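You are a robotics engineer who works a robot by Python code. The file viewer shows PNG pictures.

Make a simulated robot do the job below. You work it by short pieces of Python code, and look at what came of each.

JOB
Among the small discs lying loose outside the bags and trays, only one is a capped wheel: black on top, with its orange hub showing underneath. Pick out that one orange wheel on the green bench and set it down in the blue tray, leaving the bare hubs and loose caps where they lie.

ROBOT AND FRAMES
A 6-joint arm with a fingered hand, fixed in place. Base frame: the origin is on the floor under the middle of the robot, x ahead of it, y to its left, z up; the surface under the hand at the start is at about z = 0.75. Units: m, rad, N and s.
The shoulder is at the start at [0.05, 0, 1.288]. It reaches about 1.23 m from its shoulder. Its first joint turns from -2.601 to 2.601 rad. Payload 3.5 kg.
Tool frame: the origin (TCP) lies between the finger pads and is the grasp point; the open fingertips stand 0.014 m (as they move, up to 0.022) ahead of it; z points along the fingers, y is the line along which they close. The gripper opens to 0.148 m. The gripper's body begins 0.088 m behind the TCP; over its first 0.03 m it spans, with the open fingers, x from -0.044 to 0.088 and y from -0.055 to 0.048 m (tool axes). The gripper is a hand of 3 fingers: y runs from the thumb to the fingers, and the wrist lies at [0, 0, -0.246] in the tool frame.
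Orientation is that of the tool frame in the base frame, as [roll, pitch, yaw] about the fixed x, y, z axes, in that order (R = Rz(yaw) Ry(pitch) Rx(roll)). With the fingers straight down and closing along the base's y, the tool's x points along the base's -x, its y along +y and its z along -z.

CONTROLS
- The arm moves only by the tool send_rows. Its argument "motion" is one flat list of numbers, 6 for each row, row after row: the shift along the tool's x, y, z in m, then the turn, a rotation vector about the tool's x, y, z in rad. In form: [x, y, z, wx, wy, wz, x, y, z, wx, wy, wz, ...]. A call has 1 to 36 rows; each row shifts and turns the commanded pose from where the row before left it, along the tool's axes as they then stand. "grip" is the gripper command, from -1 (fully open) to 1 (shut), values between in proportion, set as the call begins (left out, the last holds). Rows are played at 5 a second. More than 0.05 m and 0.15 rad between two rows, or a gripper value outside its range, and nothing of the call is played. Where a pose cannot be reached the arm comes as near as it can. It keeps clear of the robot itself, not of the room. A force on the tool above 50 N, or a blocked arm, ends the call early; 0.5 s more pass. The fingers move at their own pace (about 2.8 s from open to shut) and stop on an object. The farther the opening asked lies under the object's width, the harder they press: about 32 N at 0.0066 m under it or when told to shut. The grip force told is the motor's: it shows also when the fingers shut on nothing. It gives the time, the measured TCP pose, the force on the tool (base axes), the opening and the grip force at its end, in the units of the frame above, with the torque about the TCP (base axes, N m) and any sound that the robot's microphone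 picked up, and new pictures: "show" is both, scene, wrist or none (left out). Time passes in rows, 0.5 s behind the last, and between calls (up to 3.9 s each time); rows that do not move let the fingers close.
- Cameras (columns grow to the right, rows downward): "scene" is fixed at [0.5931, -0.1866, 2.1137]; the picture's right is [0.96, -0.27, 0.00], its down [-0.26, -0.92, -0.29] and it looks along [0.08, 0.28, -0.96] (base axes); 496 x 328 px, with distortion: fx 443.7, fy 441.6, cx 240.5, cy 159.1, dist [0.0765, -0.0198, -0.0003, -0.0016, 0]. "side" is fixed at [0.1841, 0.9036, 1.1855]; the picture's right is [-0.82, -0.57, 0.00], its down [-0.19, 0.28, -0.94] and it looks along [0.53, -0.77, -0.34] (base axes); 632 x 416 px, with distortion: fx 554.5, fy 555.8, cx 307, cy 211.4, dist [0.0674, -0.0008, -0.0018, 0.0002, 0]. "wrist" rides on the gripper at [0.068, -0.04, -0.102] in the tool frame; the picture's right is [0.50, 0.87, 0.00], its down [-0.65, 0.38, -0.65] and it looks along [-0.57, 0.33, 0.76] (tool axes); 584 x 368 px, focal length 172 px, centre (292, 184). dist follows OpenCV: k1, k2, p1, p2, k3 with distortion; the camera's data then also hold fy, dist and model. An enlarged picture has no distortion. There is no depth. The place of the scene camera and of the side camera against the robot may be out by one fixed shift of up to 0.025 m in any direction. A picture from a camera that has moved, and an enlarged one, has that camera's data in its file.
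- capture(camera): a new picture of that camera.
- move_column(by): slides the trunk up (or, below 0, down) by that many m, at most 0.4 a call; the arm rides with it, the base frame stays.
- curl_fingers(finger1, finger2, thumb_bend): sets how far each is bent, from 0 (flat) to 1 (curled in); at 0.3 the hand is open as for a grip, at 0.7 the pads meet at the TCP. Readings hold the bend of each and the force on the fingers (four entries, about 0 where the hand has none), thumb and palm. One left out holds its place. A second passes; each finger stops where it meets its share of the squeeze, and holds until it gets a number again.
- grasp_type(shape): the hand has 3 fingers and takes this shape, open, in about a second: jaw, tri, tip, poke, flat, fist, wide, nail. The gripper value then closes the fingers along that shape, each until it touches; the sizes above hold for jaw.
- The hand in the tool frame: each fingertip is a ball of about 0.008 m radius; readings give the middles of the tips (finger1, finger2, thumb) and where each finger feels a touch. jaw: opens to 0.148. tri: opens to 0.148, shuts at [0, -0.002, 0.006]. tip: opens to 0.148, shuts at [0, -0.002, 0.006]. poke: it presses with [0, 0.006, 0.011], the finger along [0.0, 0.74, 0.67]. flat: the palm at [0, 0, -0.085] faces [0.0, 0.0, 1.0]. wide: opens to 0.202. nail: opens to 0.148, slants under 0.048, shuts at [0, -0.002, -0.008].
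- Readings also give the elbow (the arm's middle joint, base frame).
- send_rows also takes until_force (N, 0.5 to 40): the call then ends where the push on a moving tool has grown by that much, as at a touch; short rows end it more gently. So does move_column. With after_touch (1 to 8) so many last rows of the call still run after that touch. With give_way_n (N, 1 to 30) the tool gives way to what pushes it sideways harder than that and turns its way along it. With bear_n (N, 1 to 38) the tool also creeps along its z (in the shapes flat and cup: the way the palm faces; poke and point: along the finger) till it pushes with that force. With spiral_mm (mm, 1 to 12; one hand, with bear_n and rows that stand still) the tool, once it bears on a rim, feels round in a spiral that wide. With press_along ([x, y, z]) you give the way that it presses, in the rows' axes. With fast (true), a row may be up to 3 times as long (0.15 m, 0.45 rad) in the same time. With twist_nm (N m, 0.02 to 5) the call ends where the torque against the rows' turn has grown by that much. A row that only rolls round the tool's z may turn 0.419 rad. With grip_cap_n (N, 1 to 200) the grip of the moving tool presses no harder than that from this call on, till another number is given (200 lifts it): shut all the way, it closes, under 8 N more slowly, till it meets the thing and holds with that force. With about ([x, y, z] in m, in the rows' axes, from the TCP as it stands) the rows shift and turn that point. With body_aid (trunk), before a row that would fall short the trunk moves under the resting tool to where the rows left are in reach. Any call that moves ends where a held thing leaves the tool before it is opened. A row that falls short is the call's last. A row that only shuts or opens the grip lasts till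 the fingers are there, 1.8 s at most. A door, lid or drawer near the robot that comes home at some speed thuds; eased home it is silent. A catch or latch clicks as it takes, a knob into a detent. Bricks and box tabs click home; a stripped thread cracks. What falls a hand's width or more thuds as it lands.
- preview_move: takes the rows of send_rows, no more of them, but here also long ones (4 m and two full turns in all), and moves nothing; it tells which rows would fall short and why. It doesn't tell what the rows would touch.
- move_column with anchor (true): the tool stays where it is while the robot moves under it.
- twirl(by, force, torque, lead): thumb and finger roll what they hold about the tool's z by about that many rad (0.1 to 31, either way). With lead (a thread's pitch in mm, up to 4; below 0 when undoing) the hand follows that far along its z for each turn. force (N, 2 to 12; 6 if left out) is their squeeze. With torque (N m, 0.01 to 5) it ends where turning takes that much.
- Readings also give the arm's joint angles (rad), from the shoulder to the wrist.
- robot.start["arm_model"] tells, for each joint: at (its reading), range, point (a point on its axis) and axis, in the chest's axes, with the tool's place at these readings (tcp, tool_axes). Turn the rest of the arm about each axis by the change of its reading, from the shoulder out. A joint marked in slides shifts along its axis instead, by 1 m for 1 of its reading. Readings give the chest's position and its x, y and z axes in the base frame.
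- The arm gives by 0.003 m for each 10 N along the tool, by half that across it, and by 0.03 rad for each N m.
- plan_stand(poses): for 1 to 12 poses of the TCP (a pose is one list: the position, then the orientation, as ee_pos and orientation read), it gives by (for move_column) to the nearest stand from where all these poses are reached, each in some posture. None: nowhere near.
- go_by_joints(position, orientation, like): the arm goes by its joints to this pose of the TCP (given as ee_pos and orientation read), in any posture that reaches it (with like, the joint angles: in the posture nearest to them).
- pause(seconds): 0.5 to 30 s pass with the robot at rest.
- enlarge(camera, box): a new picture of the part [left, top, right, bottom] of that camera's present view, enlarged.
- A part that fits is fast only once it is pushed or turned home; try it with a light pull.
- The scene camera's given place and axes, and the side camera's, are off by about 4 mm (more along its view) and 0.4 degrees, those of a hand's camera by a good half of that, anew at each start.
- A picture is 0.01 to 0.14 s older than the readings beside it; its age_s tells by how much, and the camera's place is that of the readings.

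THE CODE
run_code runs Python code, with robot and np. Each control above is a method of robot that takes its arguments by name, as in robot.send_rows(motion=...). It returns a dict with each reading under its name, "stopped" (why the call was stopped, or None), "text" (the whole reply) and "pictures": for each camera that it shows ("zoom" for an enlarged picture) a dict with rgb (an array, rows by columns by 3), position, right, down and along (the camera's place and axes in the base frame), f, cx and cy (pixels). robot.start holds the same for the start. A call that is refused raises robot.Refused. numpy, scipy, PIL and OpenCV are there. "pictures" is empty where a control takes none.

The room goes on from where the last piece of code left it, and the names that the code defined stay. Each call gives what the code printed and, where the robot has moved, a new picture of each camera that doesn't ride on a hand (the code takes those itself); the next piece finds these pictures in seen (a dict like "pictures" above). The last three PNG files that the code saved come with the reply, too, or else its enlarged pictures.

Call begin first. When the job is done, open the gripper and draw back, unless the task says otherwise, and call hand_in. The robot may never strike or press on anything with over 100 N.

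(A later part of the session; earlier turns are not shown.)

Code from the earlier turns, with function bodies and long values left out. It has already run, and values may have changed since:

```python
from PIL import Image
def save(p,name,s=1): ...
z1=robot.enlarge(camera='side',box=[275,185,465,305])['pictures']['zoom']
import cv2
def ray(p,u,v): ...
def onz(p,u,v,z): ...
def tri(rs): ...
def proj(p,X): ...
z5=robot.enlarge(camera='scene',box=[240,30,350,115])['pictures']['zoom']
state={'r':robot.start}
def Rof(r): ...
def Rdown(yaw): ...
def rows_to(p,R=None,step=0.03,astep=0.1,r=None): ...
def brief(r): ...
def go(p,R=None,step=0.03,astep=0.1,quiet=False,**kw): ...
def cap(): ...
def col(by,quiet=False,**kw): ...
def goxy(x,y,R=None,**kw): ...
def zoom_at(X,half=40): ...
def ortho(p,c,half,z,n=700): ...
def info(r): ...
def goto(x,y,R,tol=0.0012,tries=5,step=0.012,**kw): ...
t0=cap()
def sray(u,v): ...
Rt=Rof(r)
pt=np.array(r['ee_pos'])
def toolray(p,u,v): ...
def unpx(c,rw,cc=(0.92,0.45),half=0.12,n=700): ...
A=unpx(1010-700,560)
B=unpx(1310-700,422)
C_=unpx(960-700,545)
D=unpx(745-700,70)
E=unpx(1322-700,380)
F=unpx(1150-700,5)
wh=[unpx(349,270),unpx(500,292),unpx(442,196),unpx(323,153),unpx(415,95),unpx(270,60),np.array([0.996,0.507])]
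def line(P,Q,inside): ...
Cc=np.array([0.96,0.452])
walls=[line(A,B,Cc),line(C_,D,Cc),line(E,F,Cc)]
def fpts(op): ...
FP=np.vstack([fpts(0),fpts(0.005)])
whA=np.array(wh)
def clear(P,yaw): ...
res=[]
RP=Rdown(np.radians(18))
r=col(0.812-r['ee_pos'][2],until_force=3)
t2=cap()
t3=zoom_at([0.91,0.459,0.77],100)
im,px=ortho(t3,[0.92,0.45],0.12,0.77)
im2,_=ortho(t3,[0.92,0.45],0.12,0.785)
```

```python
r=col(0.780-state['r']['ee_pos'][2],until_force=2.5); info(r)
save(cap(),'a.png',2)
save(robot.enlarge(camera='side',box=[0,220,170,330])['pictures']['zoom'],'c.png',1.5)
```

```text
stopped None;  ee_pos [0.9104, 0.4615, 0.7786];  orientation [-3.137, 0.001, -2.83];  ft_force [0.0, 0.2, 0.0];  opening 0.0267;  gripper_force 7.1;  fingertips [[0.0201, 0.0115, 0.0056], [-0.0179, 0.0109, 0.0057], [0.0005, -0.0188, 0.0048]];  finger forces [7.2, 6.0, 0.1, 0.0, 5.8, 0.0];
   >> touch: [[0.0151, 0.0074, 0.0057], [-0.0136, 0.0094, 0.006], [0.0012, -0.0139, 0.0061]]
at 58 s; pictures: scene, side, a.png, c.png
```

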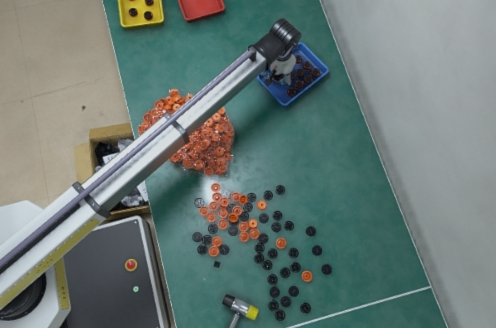

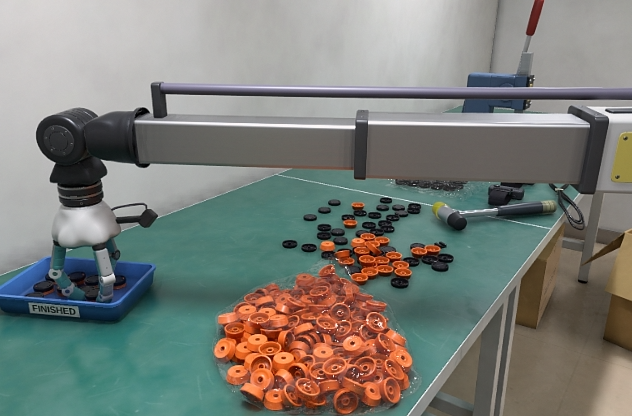

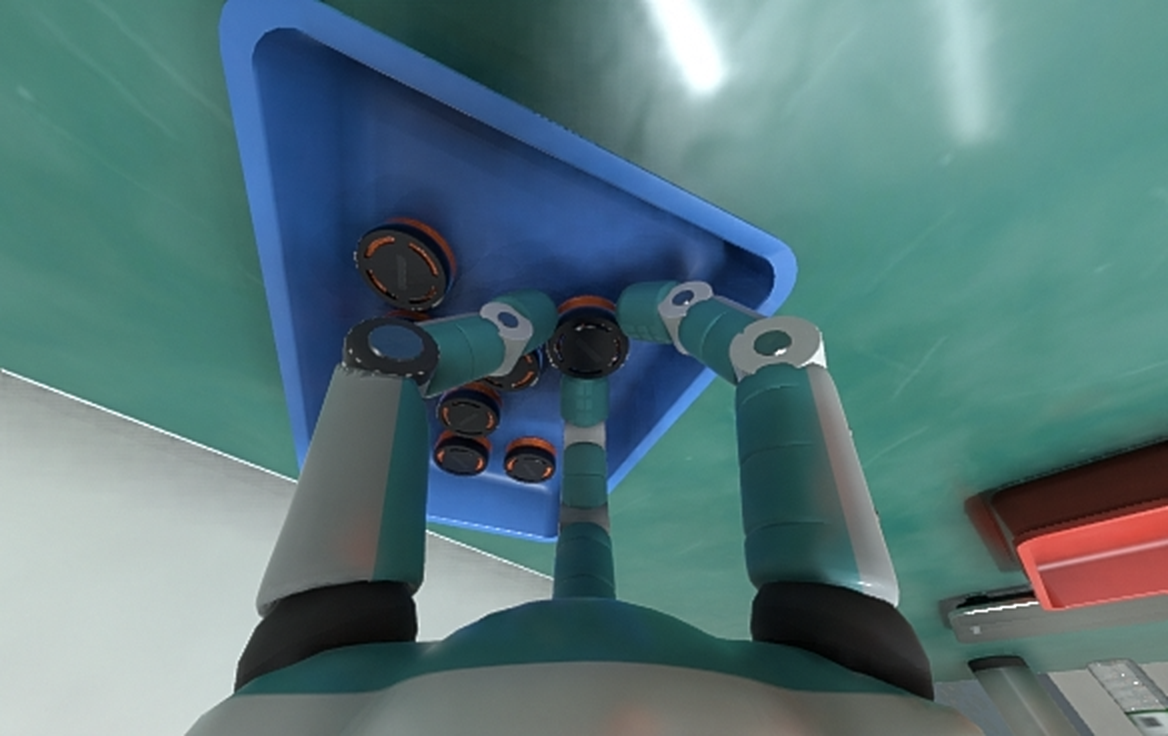

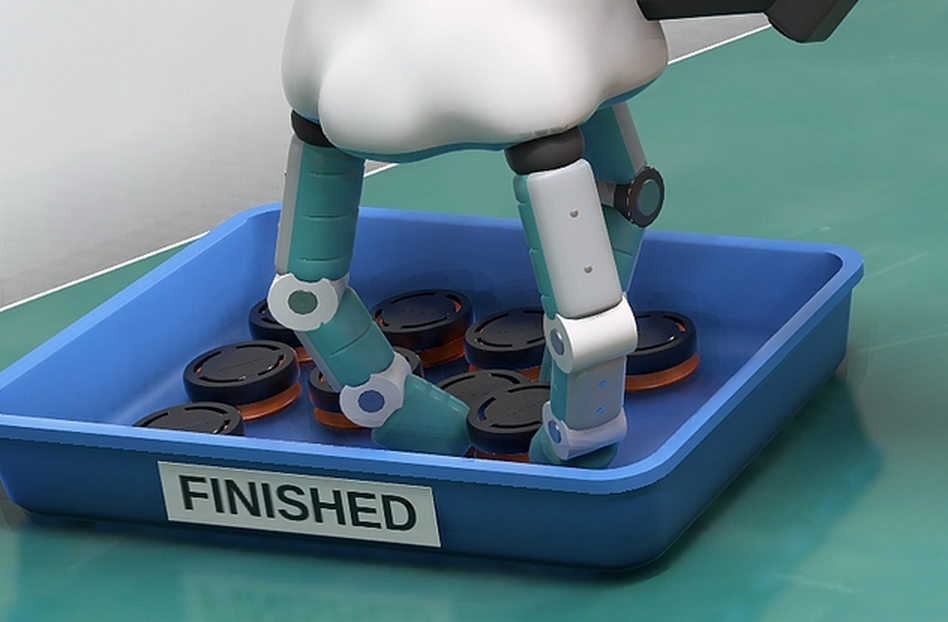

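```python
r=col(-0.013,until_force=2.5); print(r['text'])
r=robot.pause(seconds=0.6); state['r']=r; print(r.get('mean force'),r['ft_force'],r['finger forces'],r.get('touch'))
save(zoom_at(np.array(r['ee_pos']),70),'a.png',1.5)
save(robot.enlarge(camera='side',box=[0,220,170,330])['pictures']['zoom'],'c.png',1.5)
```

```text
stopped the force on the tool changed by as much as was asked; the commanded pose is now the measured one;  ee_pos [0.9111, 0.4605, 0.7689];  orientation [-3.138, 0.004, -2.83];  ft_force [-0.2, 0.4, 2.8];  opening 0.0278;  gripper_force 7.0;  fingertips [[0.0201, 0.0112, 0.0045], [-0.0179, 0.0109, 0.0057], [0.0005, -0.0188, 0.0048]];  finger forces [7.2, 8.0, 0.1, 0.1, 6.4, 0.0];
time: 59.0
ee_pos: [0.9111, 0.4605, 0.7689]
orientation: [-3.138, 0.004, -2.83]
ft_force: [-0.2, 0.4, 2.8]
wrist_torque: [0.02, -0.01, 0.03]
opening: 0.0278
gripper_force: 7.0
shape: tip
bend: [0.63, 0.63, 0.63]
finger forces: [7.2, 8.0, 0.1, 0.1, 6.4, 0.0]
fingertips: [[0.0201, 0.0112, 0.0045], [-0.0179, 0.0109, 0.0057], [0.0005, -0.0188, 0.0048]]
touch: [[0.015, 0.0074, 0.0048], [-0.0129, 0.0096, 0.0077], [0.0014, -0.014, 0.0055]]
joint angles: [-0.492, 0.0, 0.258, 0.278, -0.003, -1.567, -1.389]
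elbow: [0.8207, 0.4169, 1.0128]
trunk travel left (down, up): [-0.53, 0.44]
chest position: [-0.0005, 0.0004, 1.0156]
chest axes: [[1.0, 0.0, 0.0002], [0.0, 1.0, 0.0], [-0.0002, 0.0, 1.0]]
stopped: the force on the tool changed by as much as was asked; the commanded pose is now the measured one
[0.1, 0.09, 3.21] [-0.2, 0.5, 2.2] [7.1, 8.1, 0.0, 0.0, 6.6, 0.0] [[0.0144, 0.0083, 0.0061], [-0.0119, 0.0092, 0.007], [0.0004, -0.0141, 0.0058]]
at 60 s; pictures: scene, side, a.png, c.png
```

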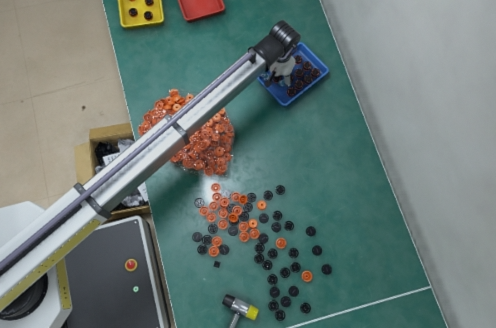

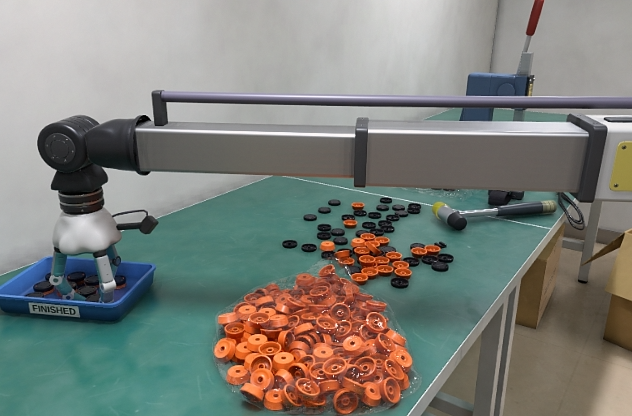

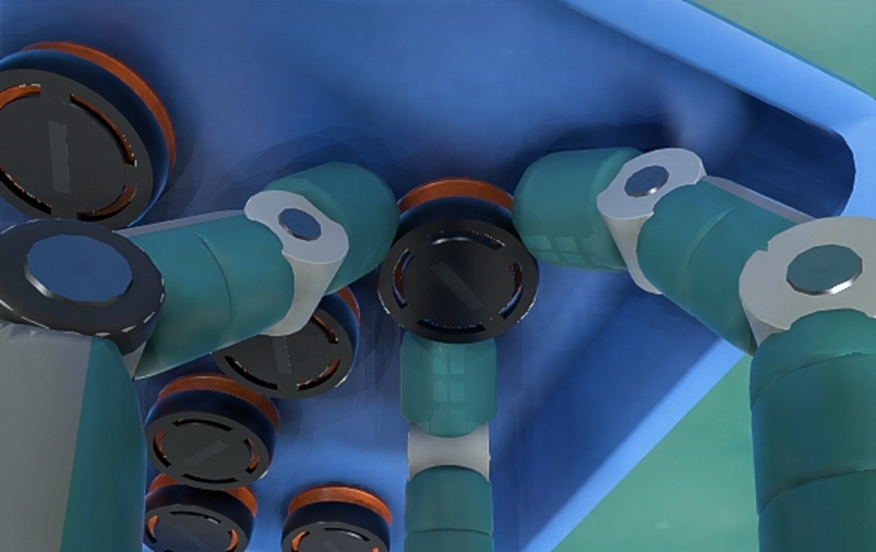

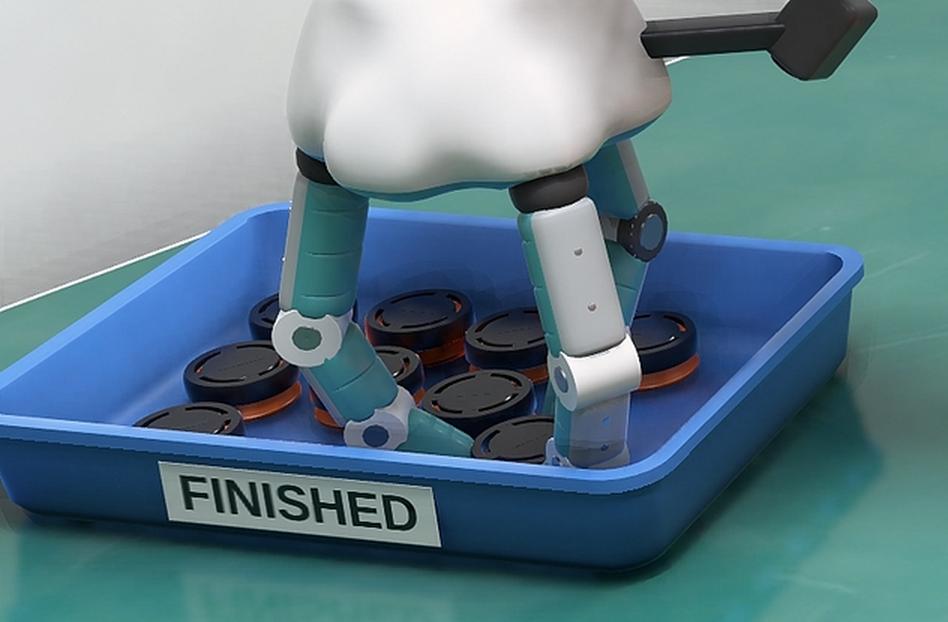

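```python
r=robot.send_rows(motion=[0]*6*6,grip=0.48); state['r']=r; brief(r); info(r)
save(zoom_at(np.array(r['ee_pos']),70),'a.png',1.5)
if max(r['finger forces'])<2 and r['opening']>0.035:
    r=col(0.045,until_force=4); info(r)
save(zoom_at([0.911,0.46,0.77],80),'b.png',1.5)
save(robot.enlarge(camera='side',box=[0,220,170,330])['pictures']['zoom'],'c.png',1.5)
```

```text
stopped None;  ee_pos [0.911, 0.46, 0.7692];  orientation [-3.137, 0.001, -2.83];  ft_force [-1.1, -0.1, 5.4];  opening 0.0379;  gripper_force 0.1;  fingertips [[0.0228, 0.0126, 0.0058], [-0.0229, 0.013, 0.0062], [0.0002, -0.0272, 0.0065]];  finger forces [2.6, 1.3, 0.0, 0.0, 1.5, 0.1];
   >> touch: [[0.0216, 0.0128, 0.0154], [-0.0212, 0.0139, 0.0149], [0.0013, -0.0302, 0.0148]]
at 62 s; pictures: scene, side, a.png, b.png, c.png
```

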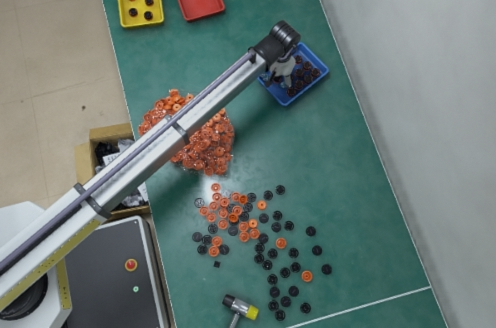

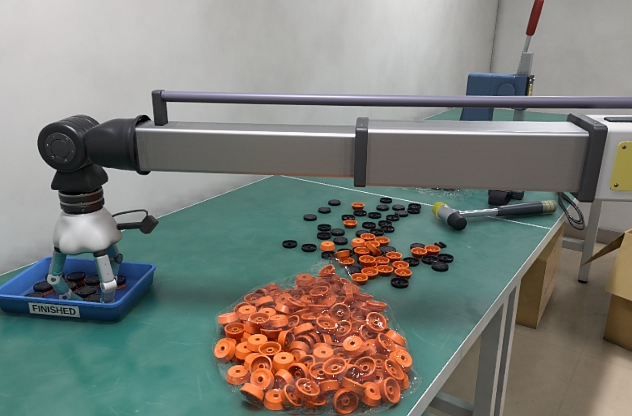

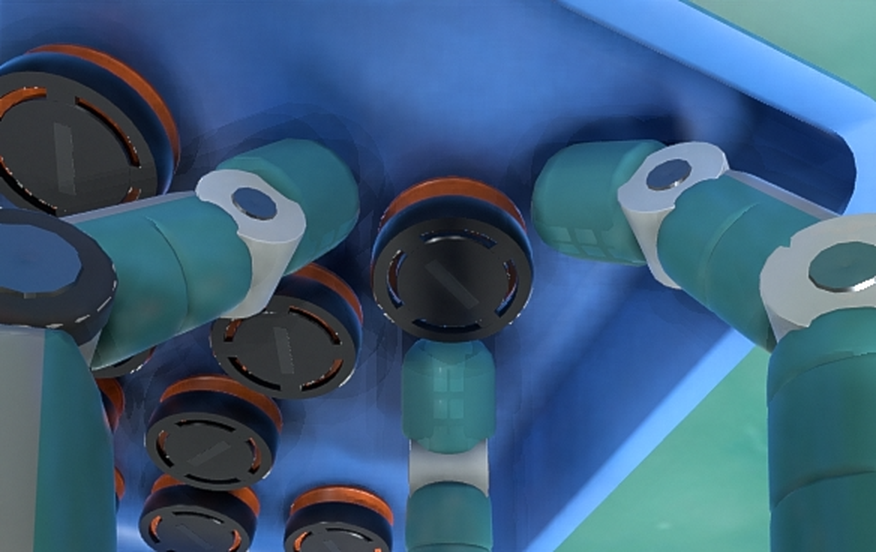

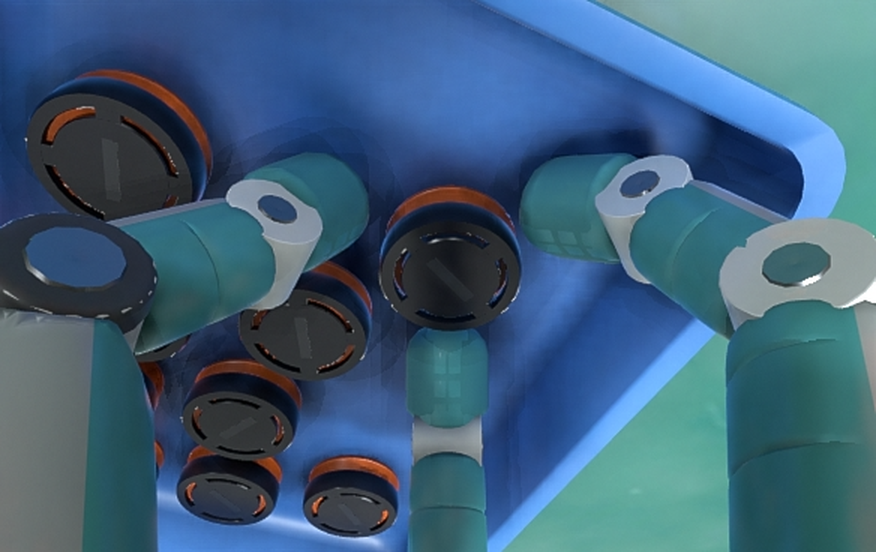

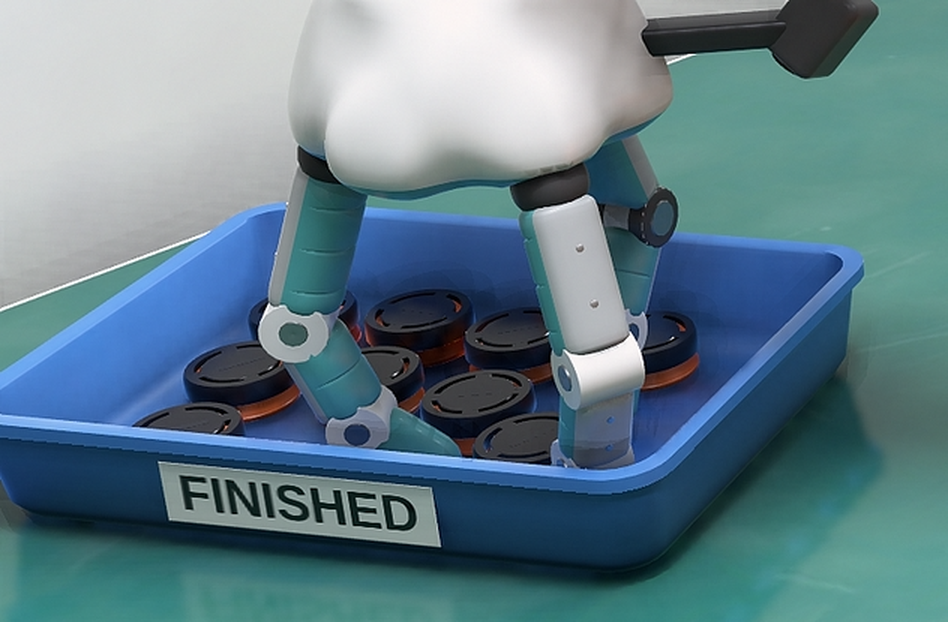

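```python
r=col(0.05); info(r)
r=col(0.12); info(r)
r=robot.send_rows(motion=[0]*6*10,grip=-1); state['r']=r; brief(r)
save(zoom_at([0.94,0.45,0.77],80),'b.png',1.5)
save(robot.enlarge(camera='side',box=[0,220,170,330])['pictures']['zoom'],'c.png',1.5)
```

```text
stopped None;  ee_pos [0.9107, 0.4613, 0.8175];  orientation [-3.137, 0.001, -2.83];  ft_force [0.1, -0.1, 0.3];  opening 0.0384;  gripper_force 0.0;  fingertips [[0.0236, 0.0145, 0.0062], [-0.0238, 0.0135, 0.0065], [0.0002, -0.0268, 0.0059]];  finger forces [0.1, 0.0, 0.0, 0.0, 0.1, 0.1];
  stopped None;  ee_pos [0.9101, 0.4606, 0.9384];  orientation [-3.137, 0.001, -2.83];  ft_force [0.2, -0.3, -0.6];  opening 0.0387;  gripper_force 0.0;  fingertips [[0.0236, 0.0145, 0.0062], [-0.0238, 0.0135, 0.0065], [0.0002, -0.0268, 0.0059]];  finger forces [0.0, 0.0, 0.1, 0.0, 0.1, 0.0];
  stopped None;  ee_pos [0.91, 0.4606, 0.9384];  orientation [-3.137, 0.001, -2.83];  ft_force [0.4, 0.1, 0.0];  opening 0.147;  gripper_force 0.0;  fingertips [[0.0713, 0.0409, 0.0057], [-0.0706, 0.0408, 0.0065], [0.0, -0.0814, 0.0055]];  finger forces [0.0, 0.0, 0.1, 0.0, 0.0, 0.0];
at 69 s; pictures: scene, side, b.png, c.png
```

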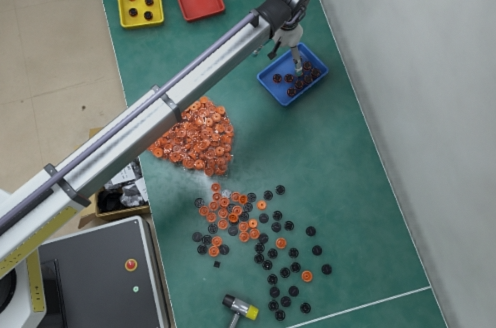

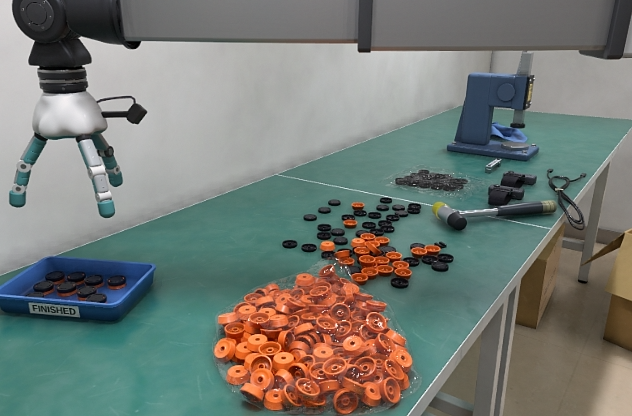

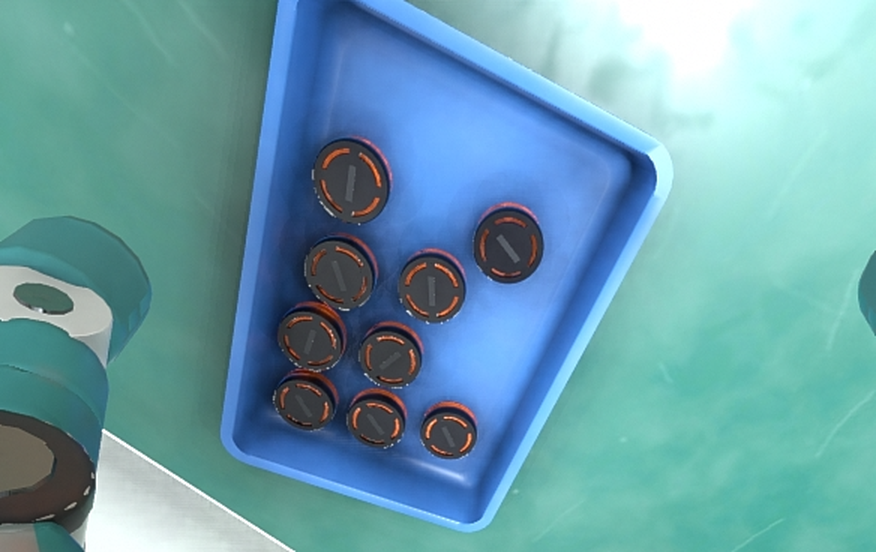

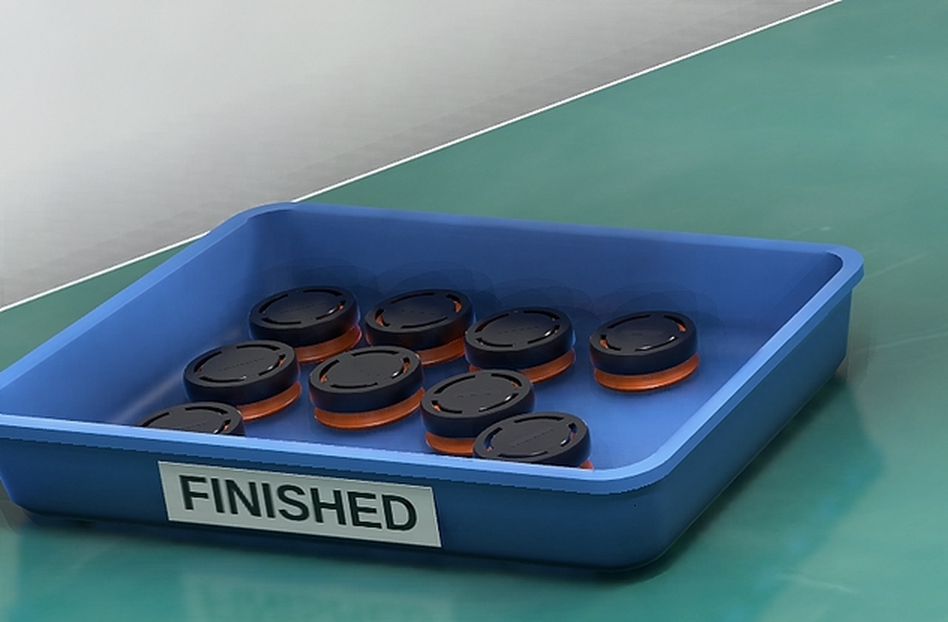

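```python
r=col(0.10)
r=goto(0.72,0.30,RP,step=0.012,tol=0.02,tries=4)
e1=robot.enlarge(camera='side',box=[275,185,465,305])['pictures']['zoom']
Image.fromarray(np.hstack([z1['rgb'],e1['rgb']]).astype(np.uint8)).save('a.png')
e5=robot.enlarge(camera='scene',box=[240,30,350,115])['pictures']['zoom']
Image.fromarray(np.hstack([z5['rgb'],e5['rgb']]).astype(np.uint8)).save('b.png')
```

```text
stopped None;  ee_pos [0.9104, 0.4605, 1.039];  orientation [-3.137, 0.001, -2.83];  ft_force [-0.9, 1.2, -0.4];  opening 0.147;  gripper_force 0.1;  fingertips [[0.0713, 0.0409, 0.0057], [-0.0706, 0.0408, 0.0065], [0.0, -0.0814, 0.0055]];  finger forces [0.0, 0.0, 0.0, 0.0, 0.0, 0.1];
0 [0.7191, 0.2994, 1.0392] [-3.138, 0.003, -2.83] err 0.0011 0.005 None 0.147
at 76 s; pictures: scene, side, a.png, b.png
```

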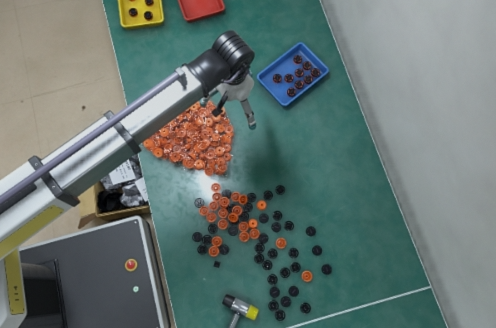

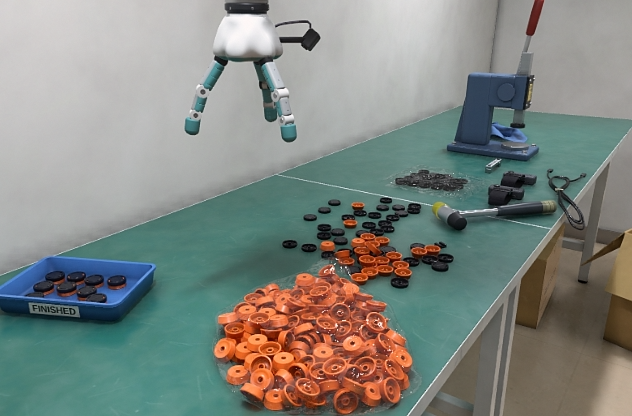

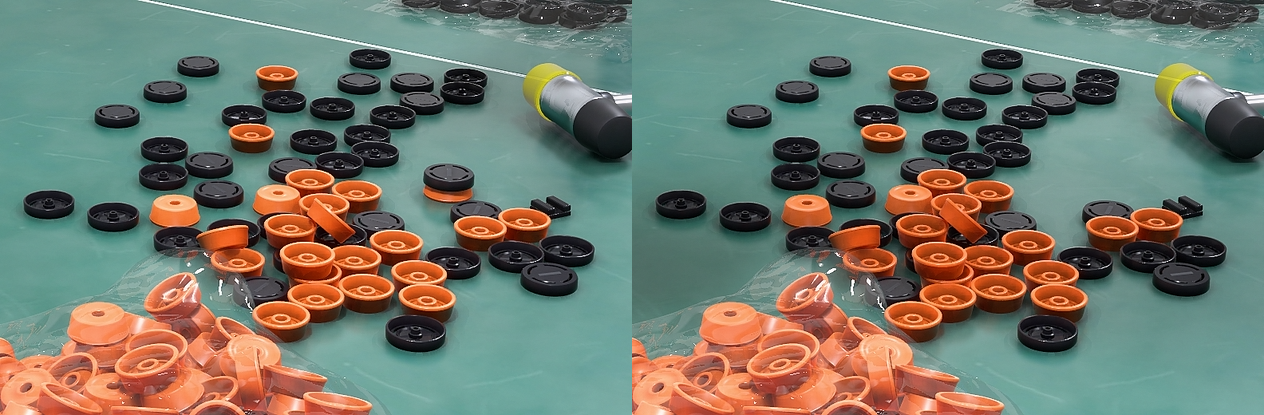

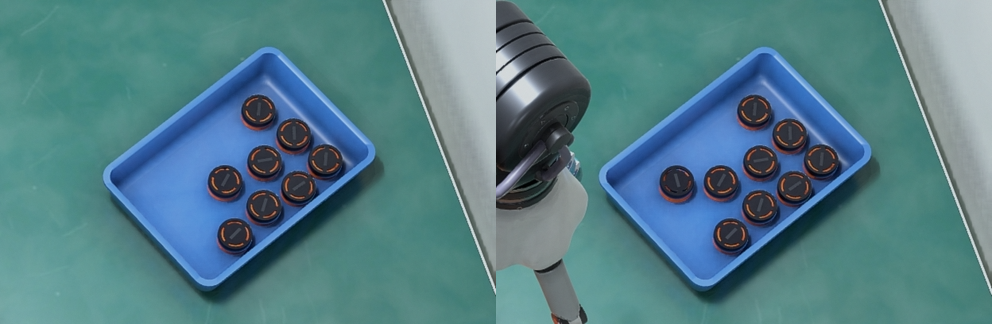

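Request:
hand_in()

```text
Handed in.
```

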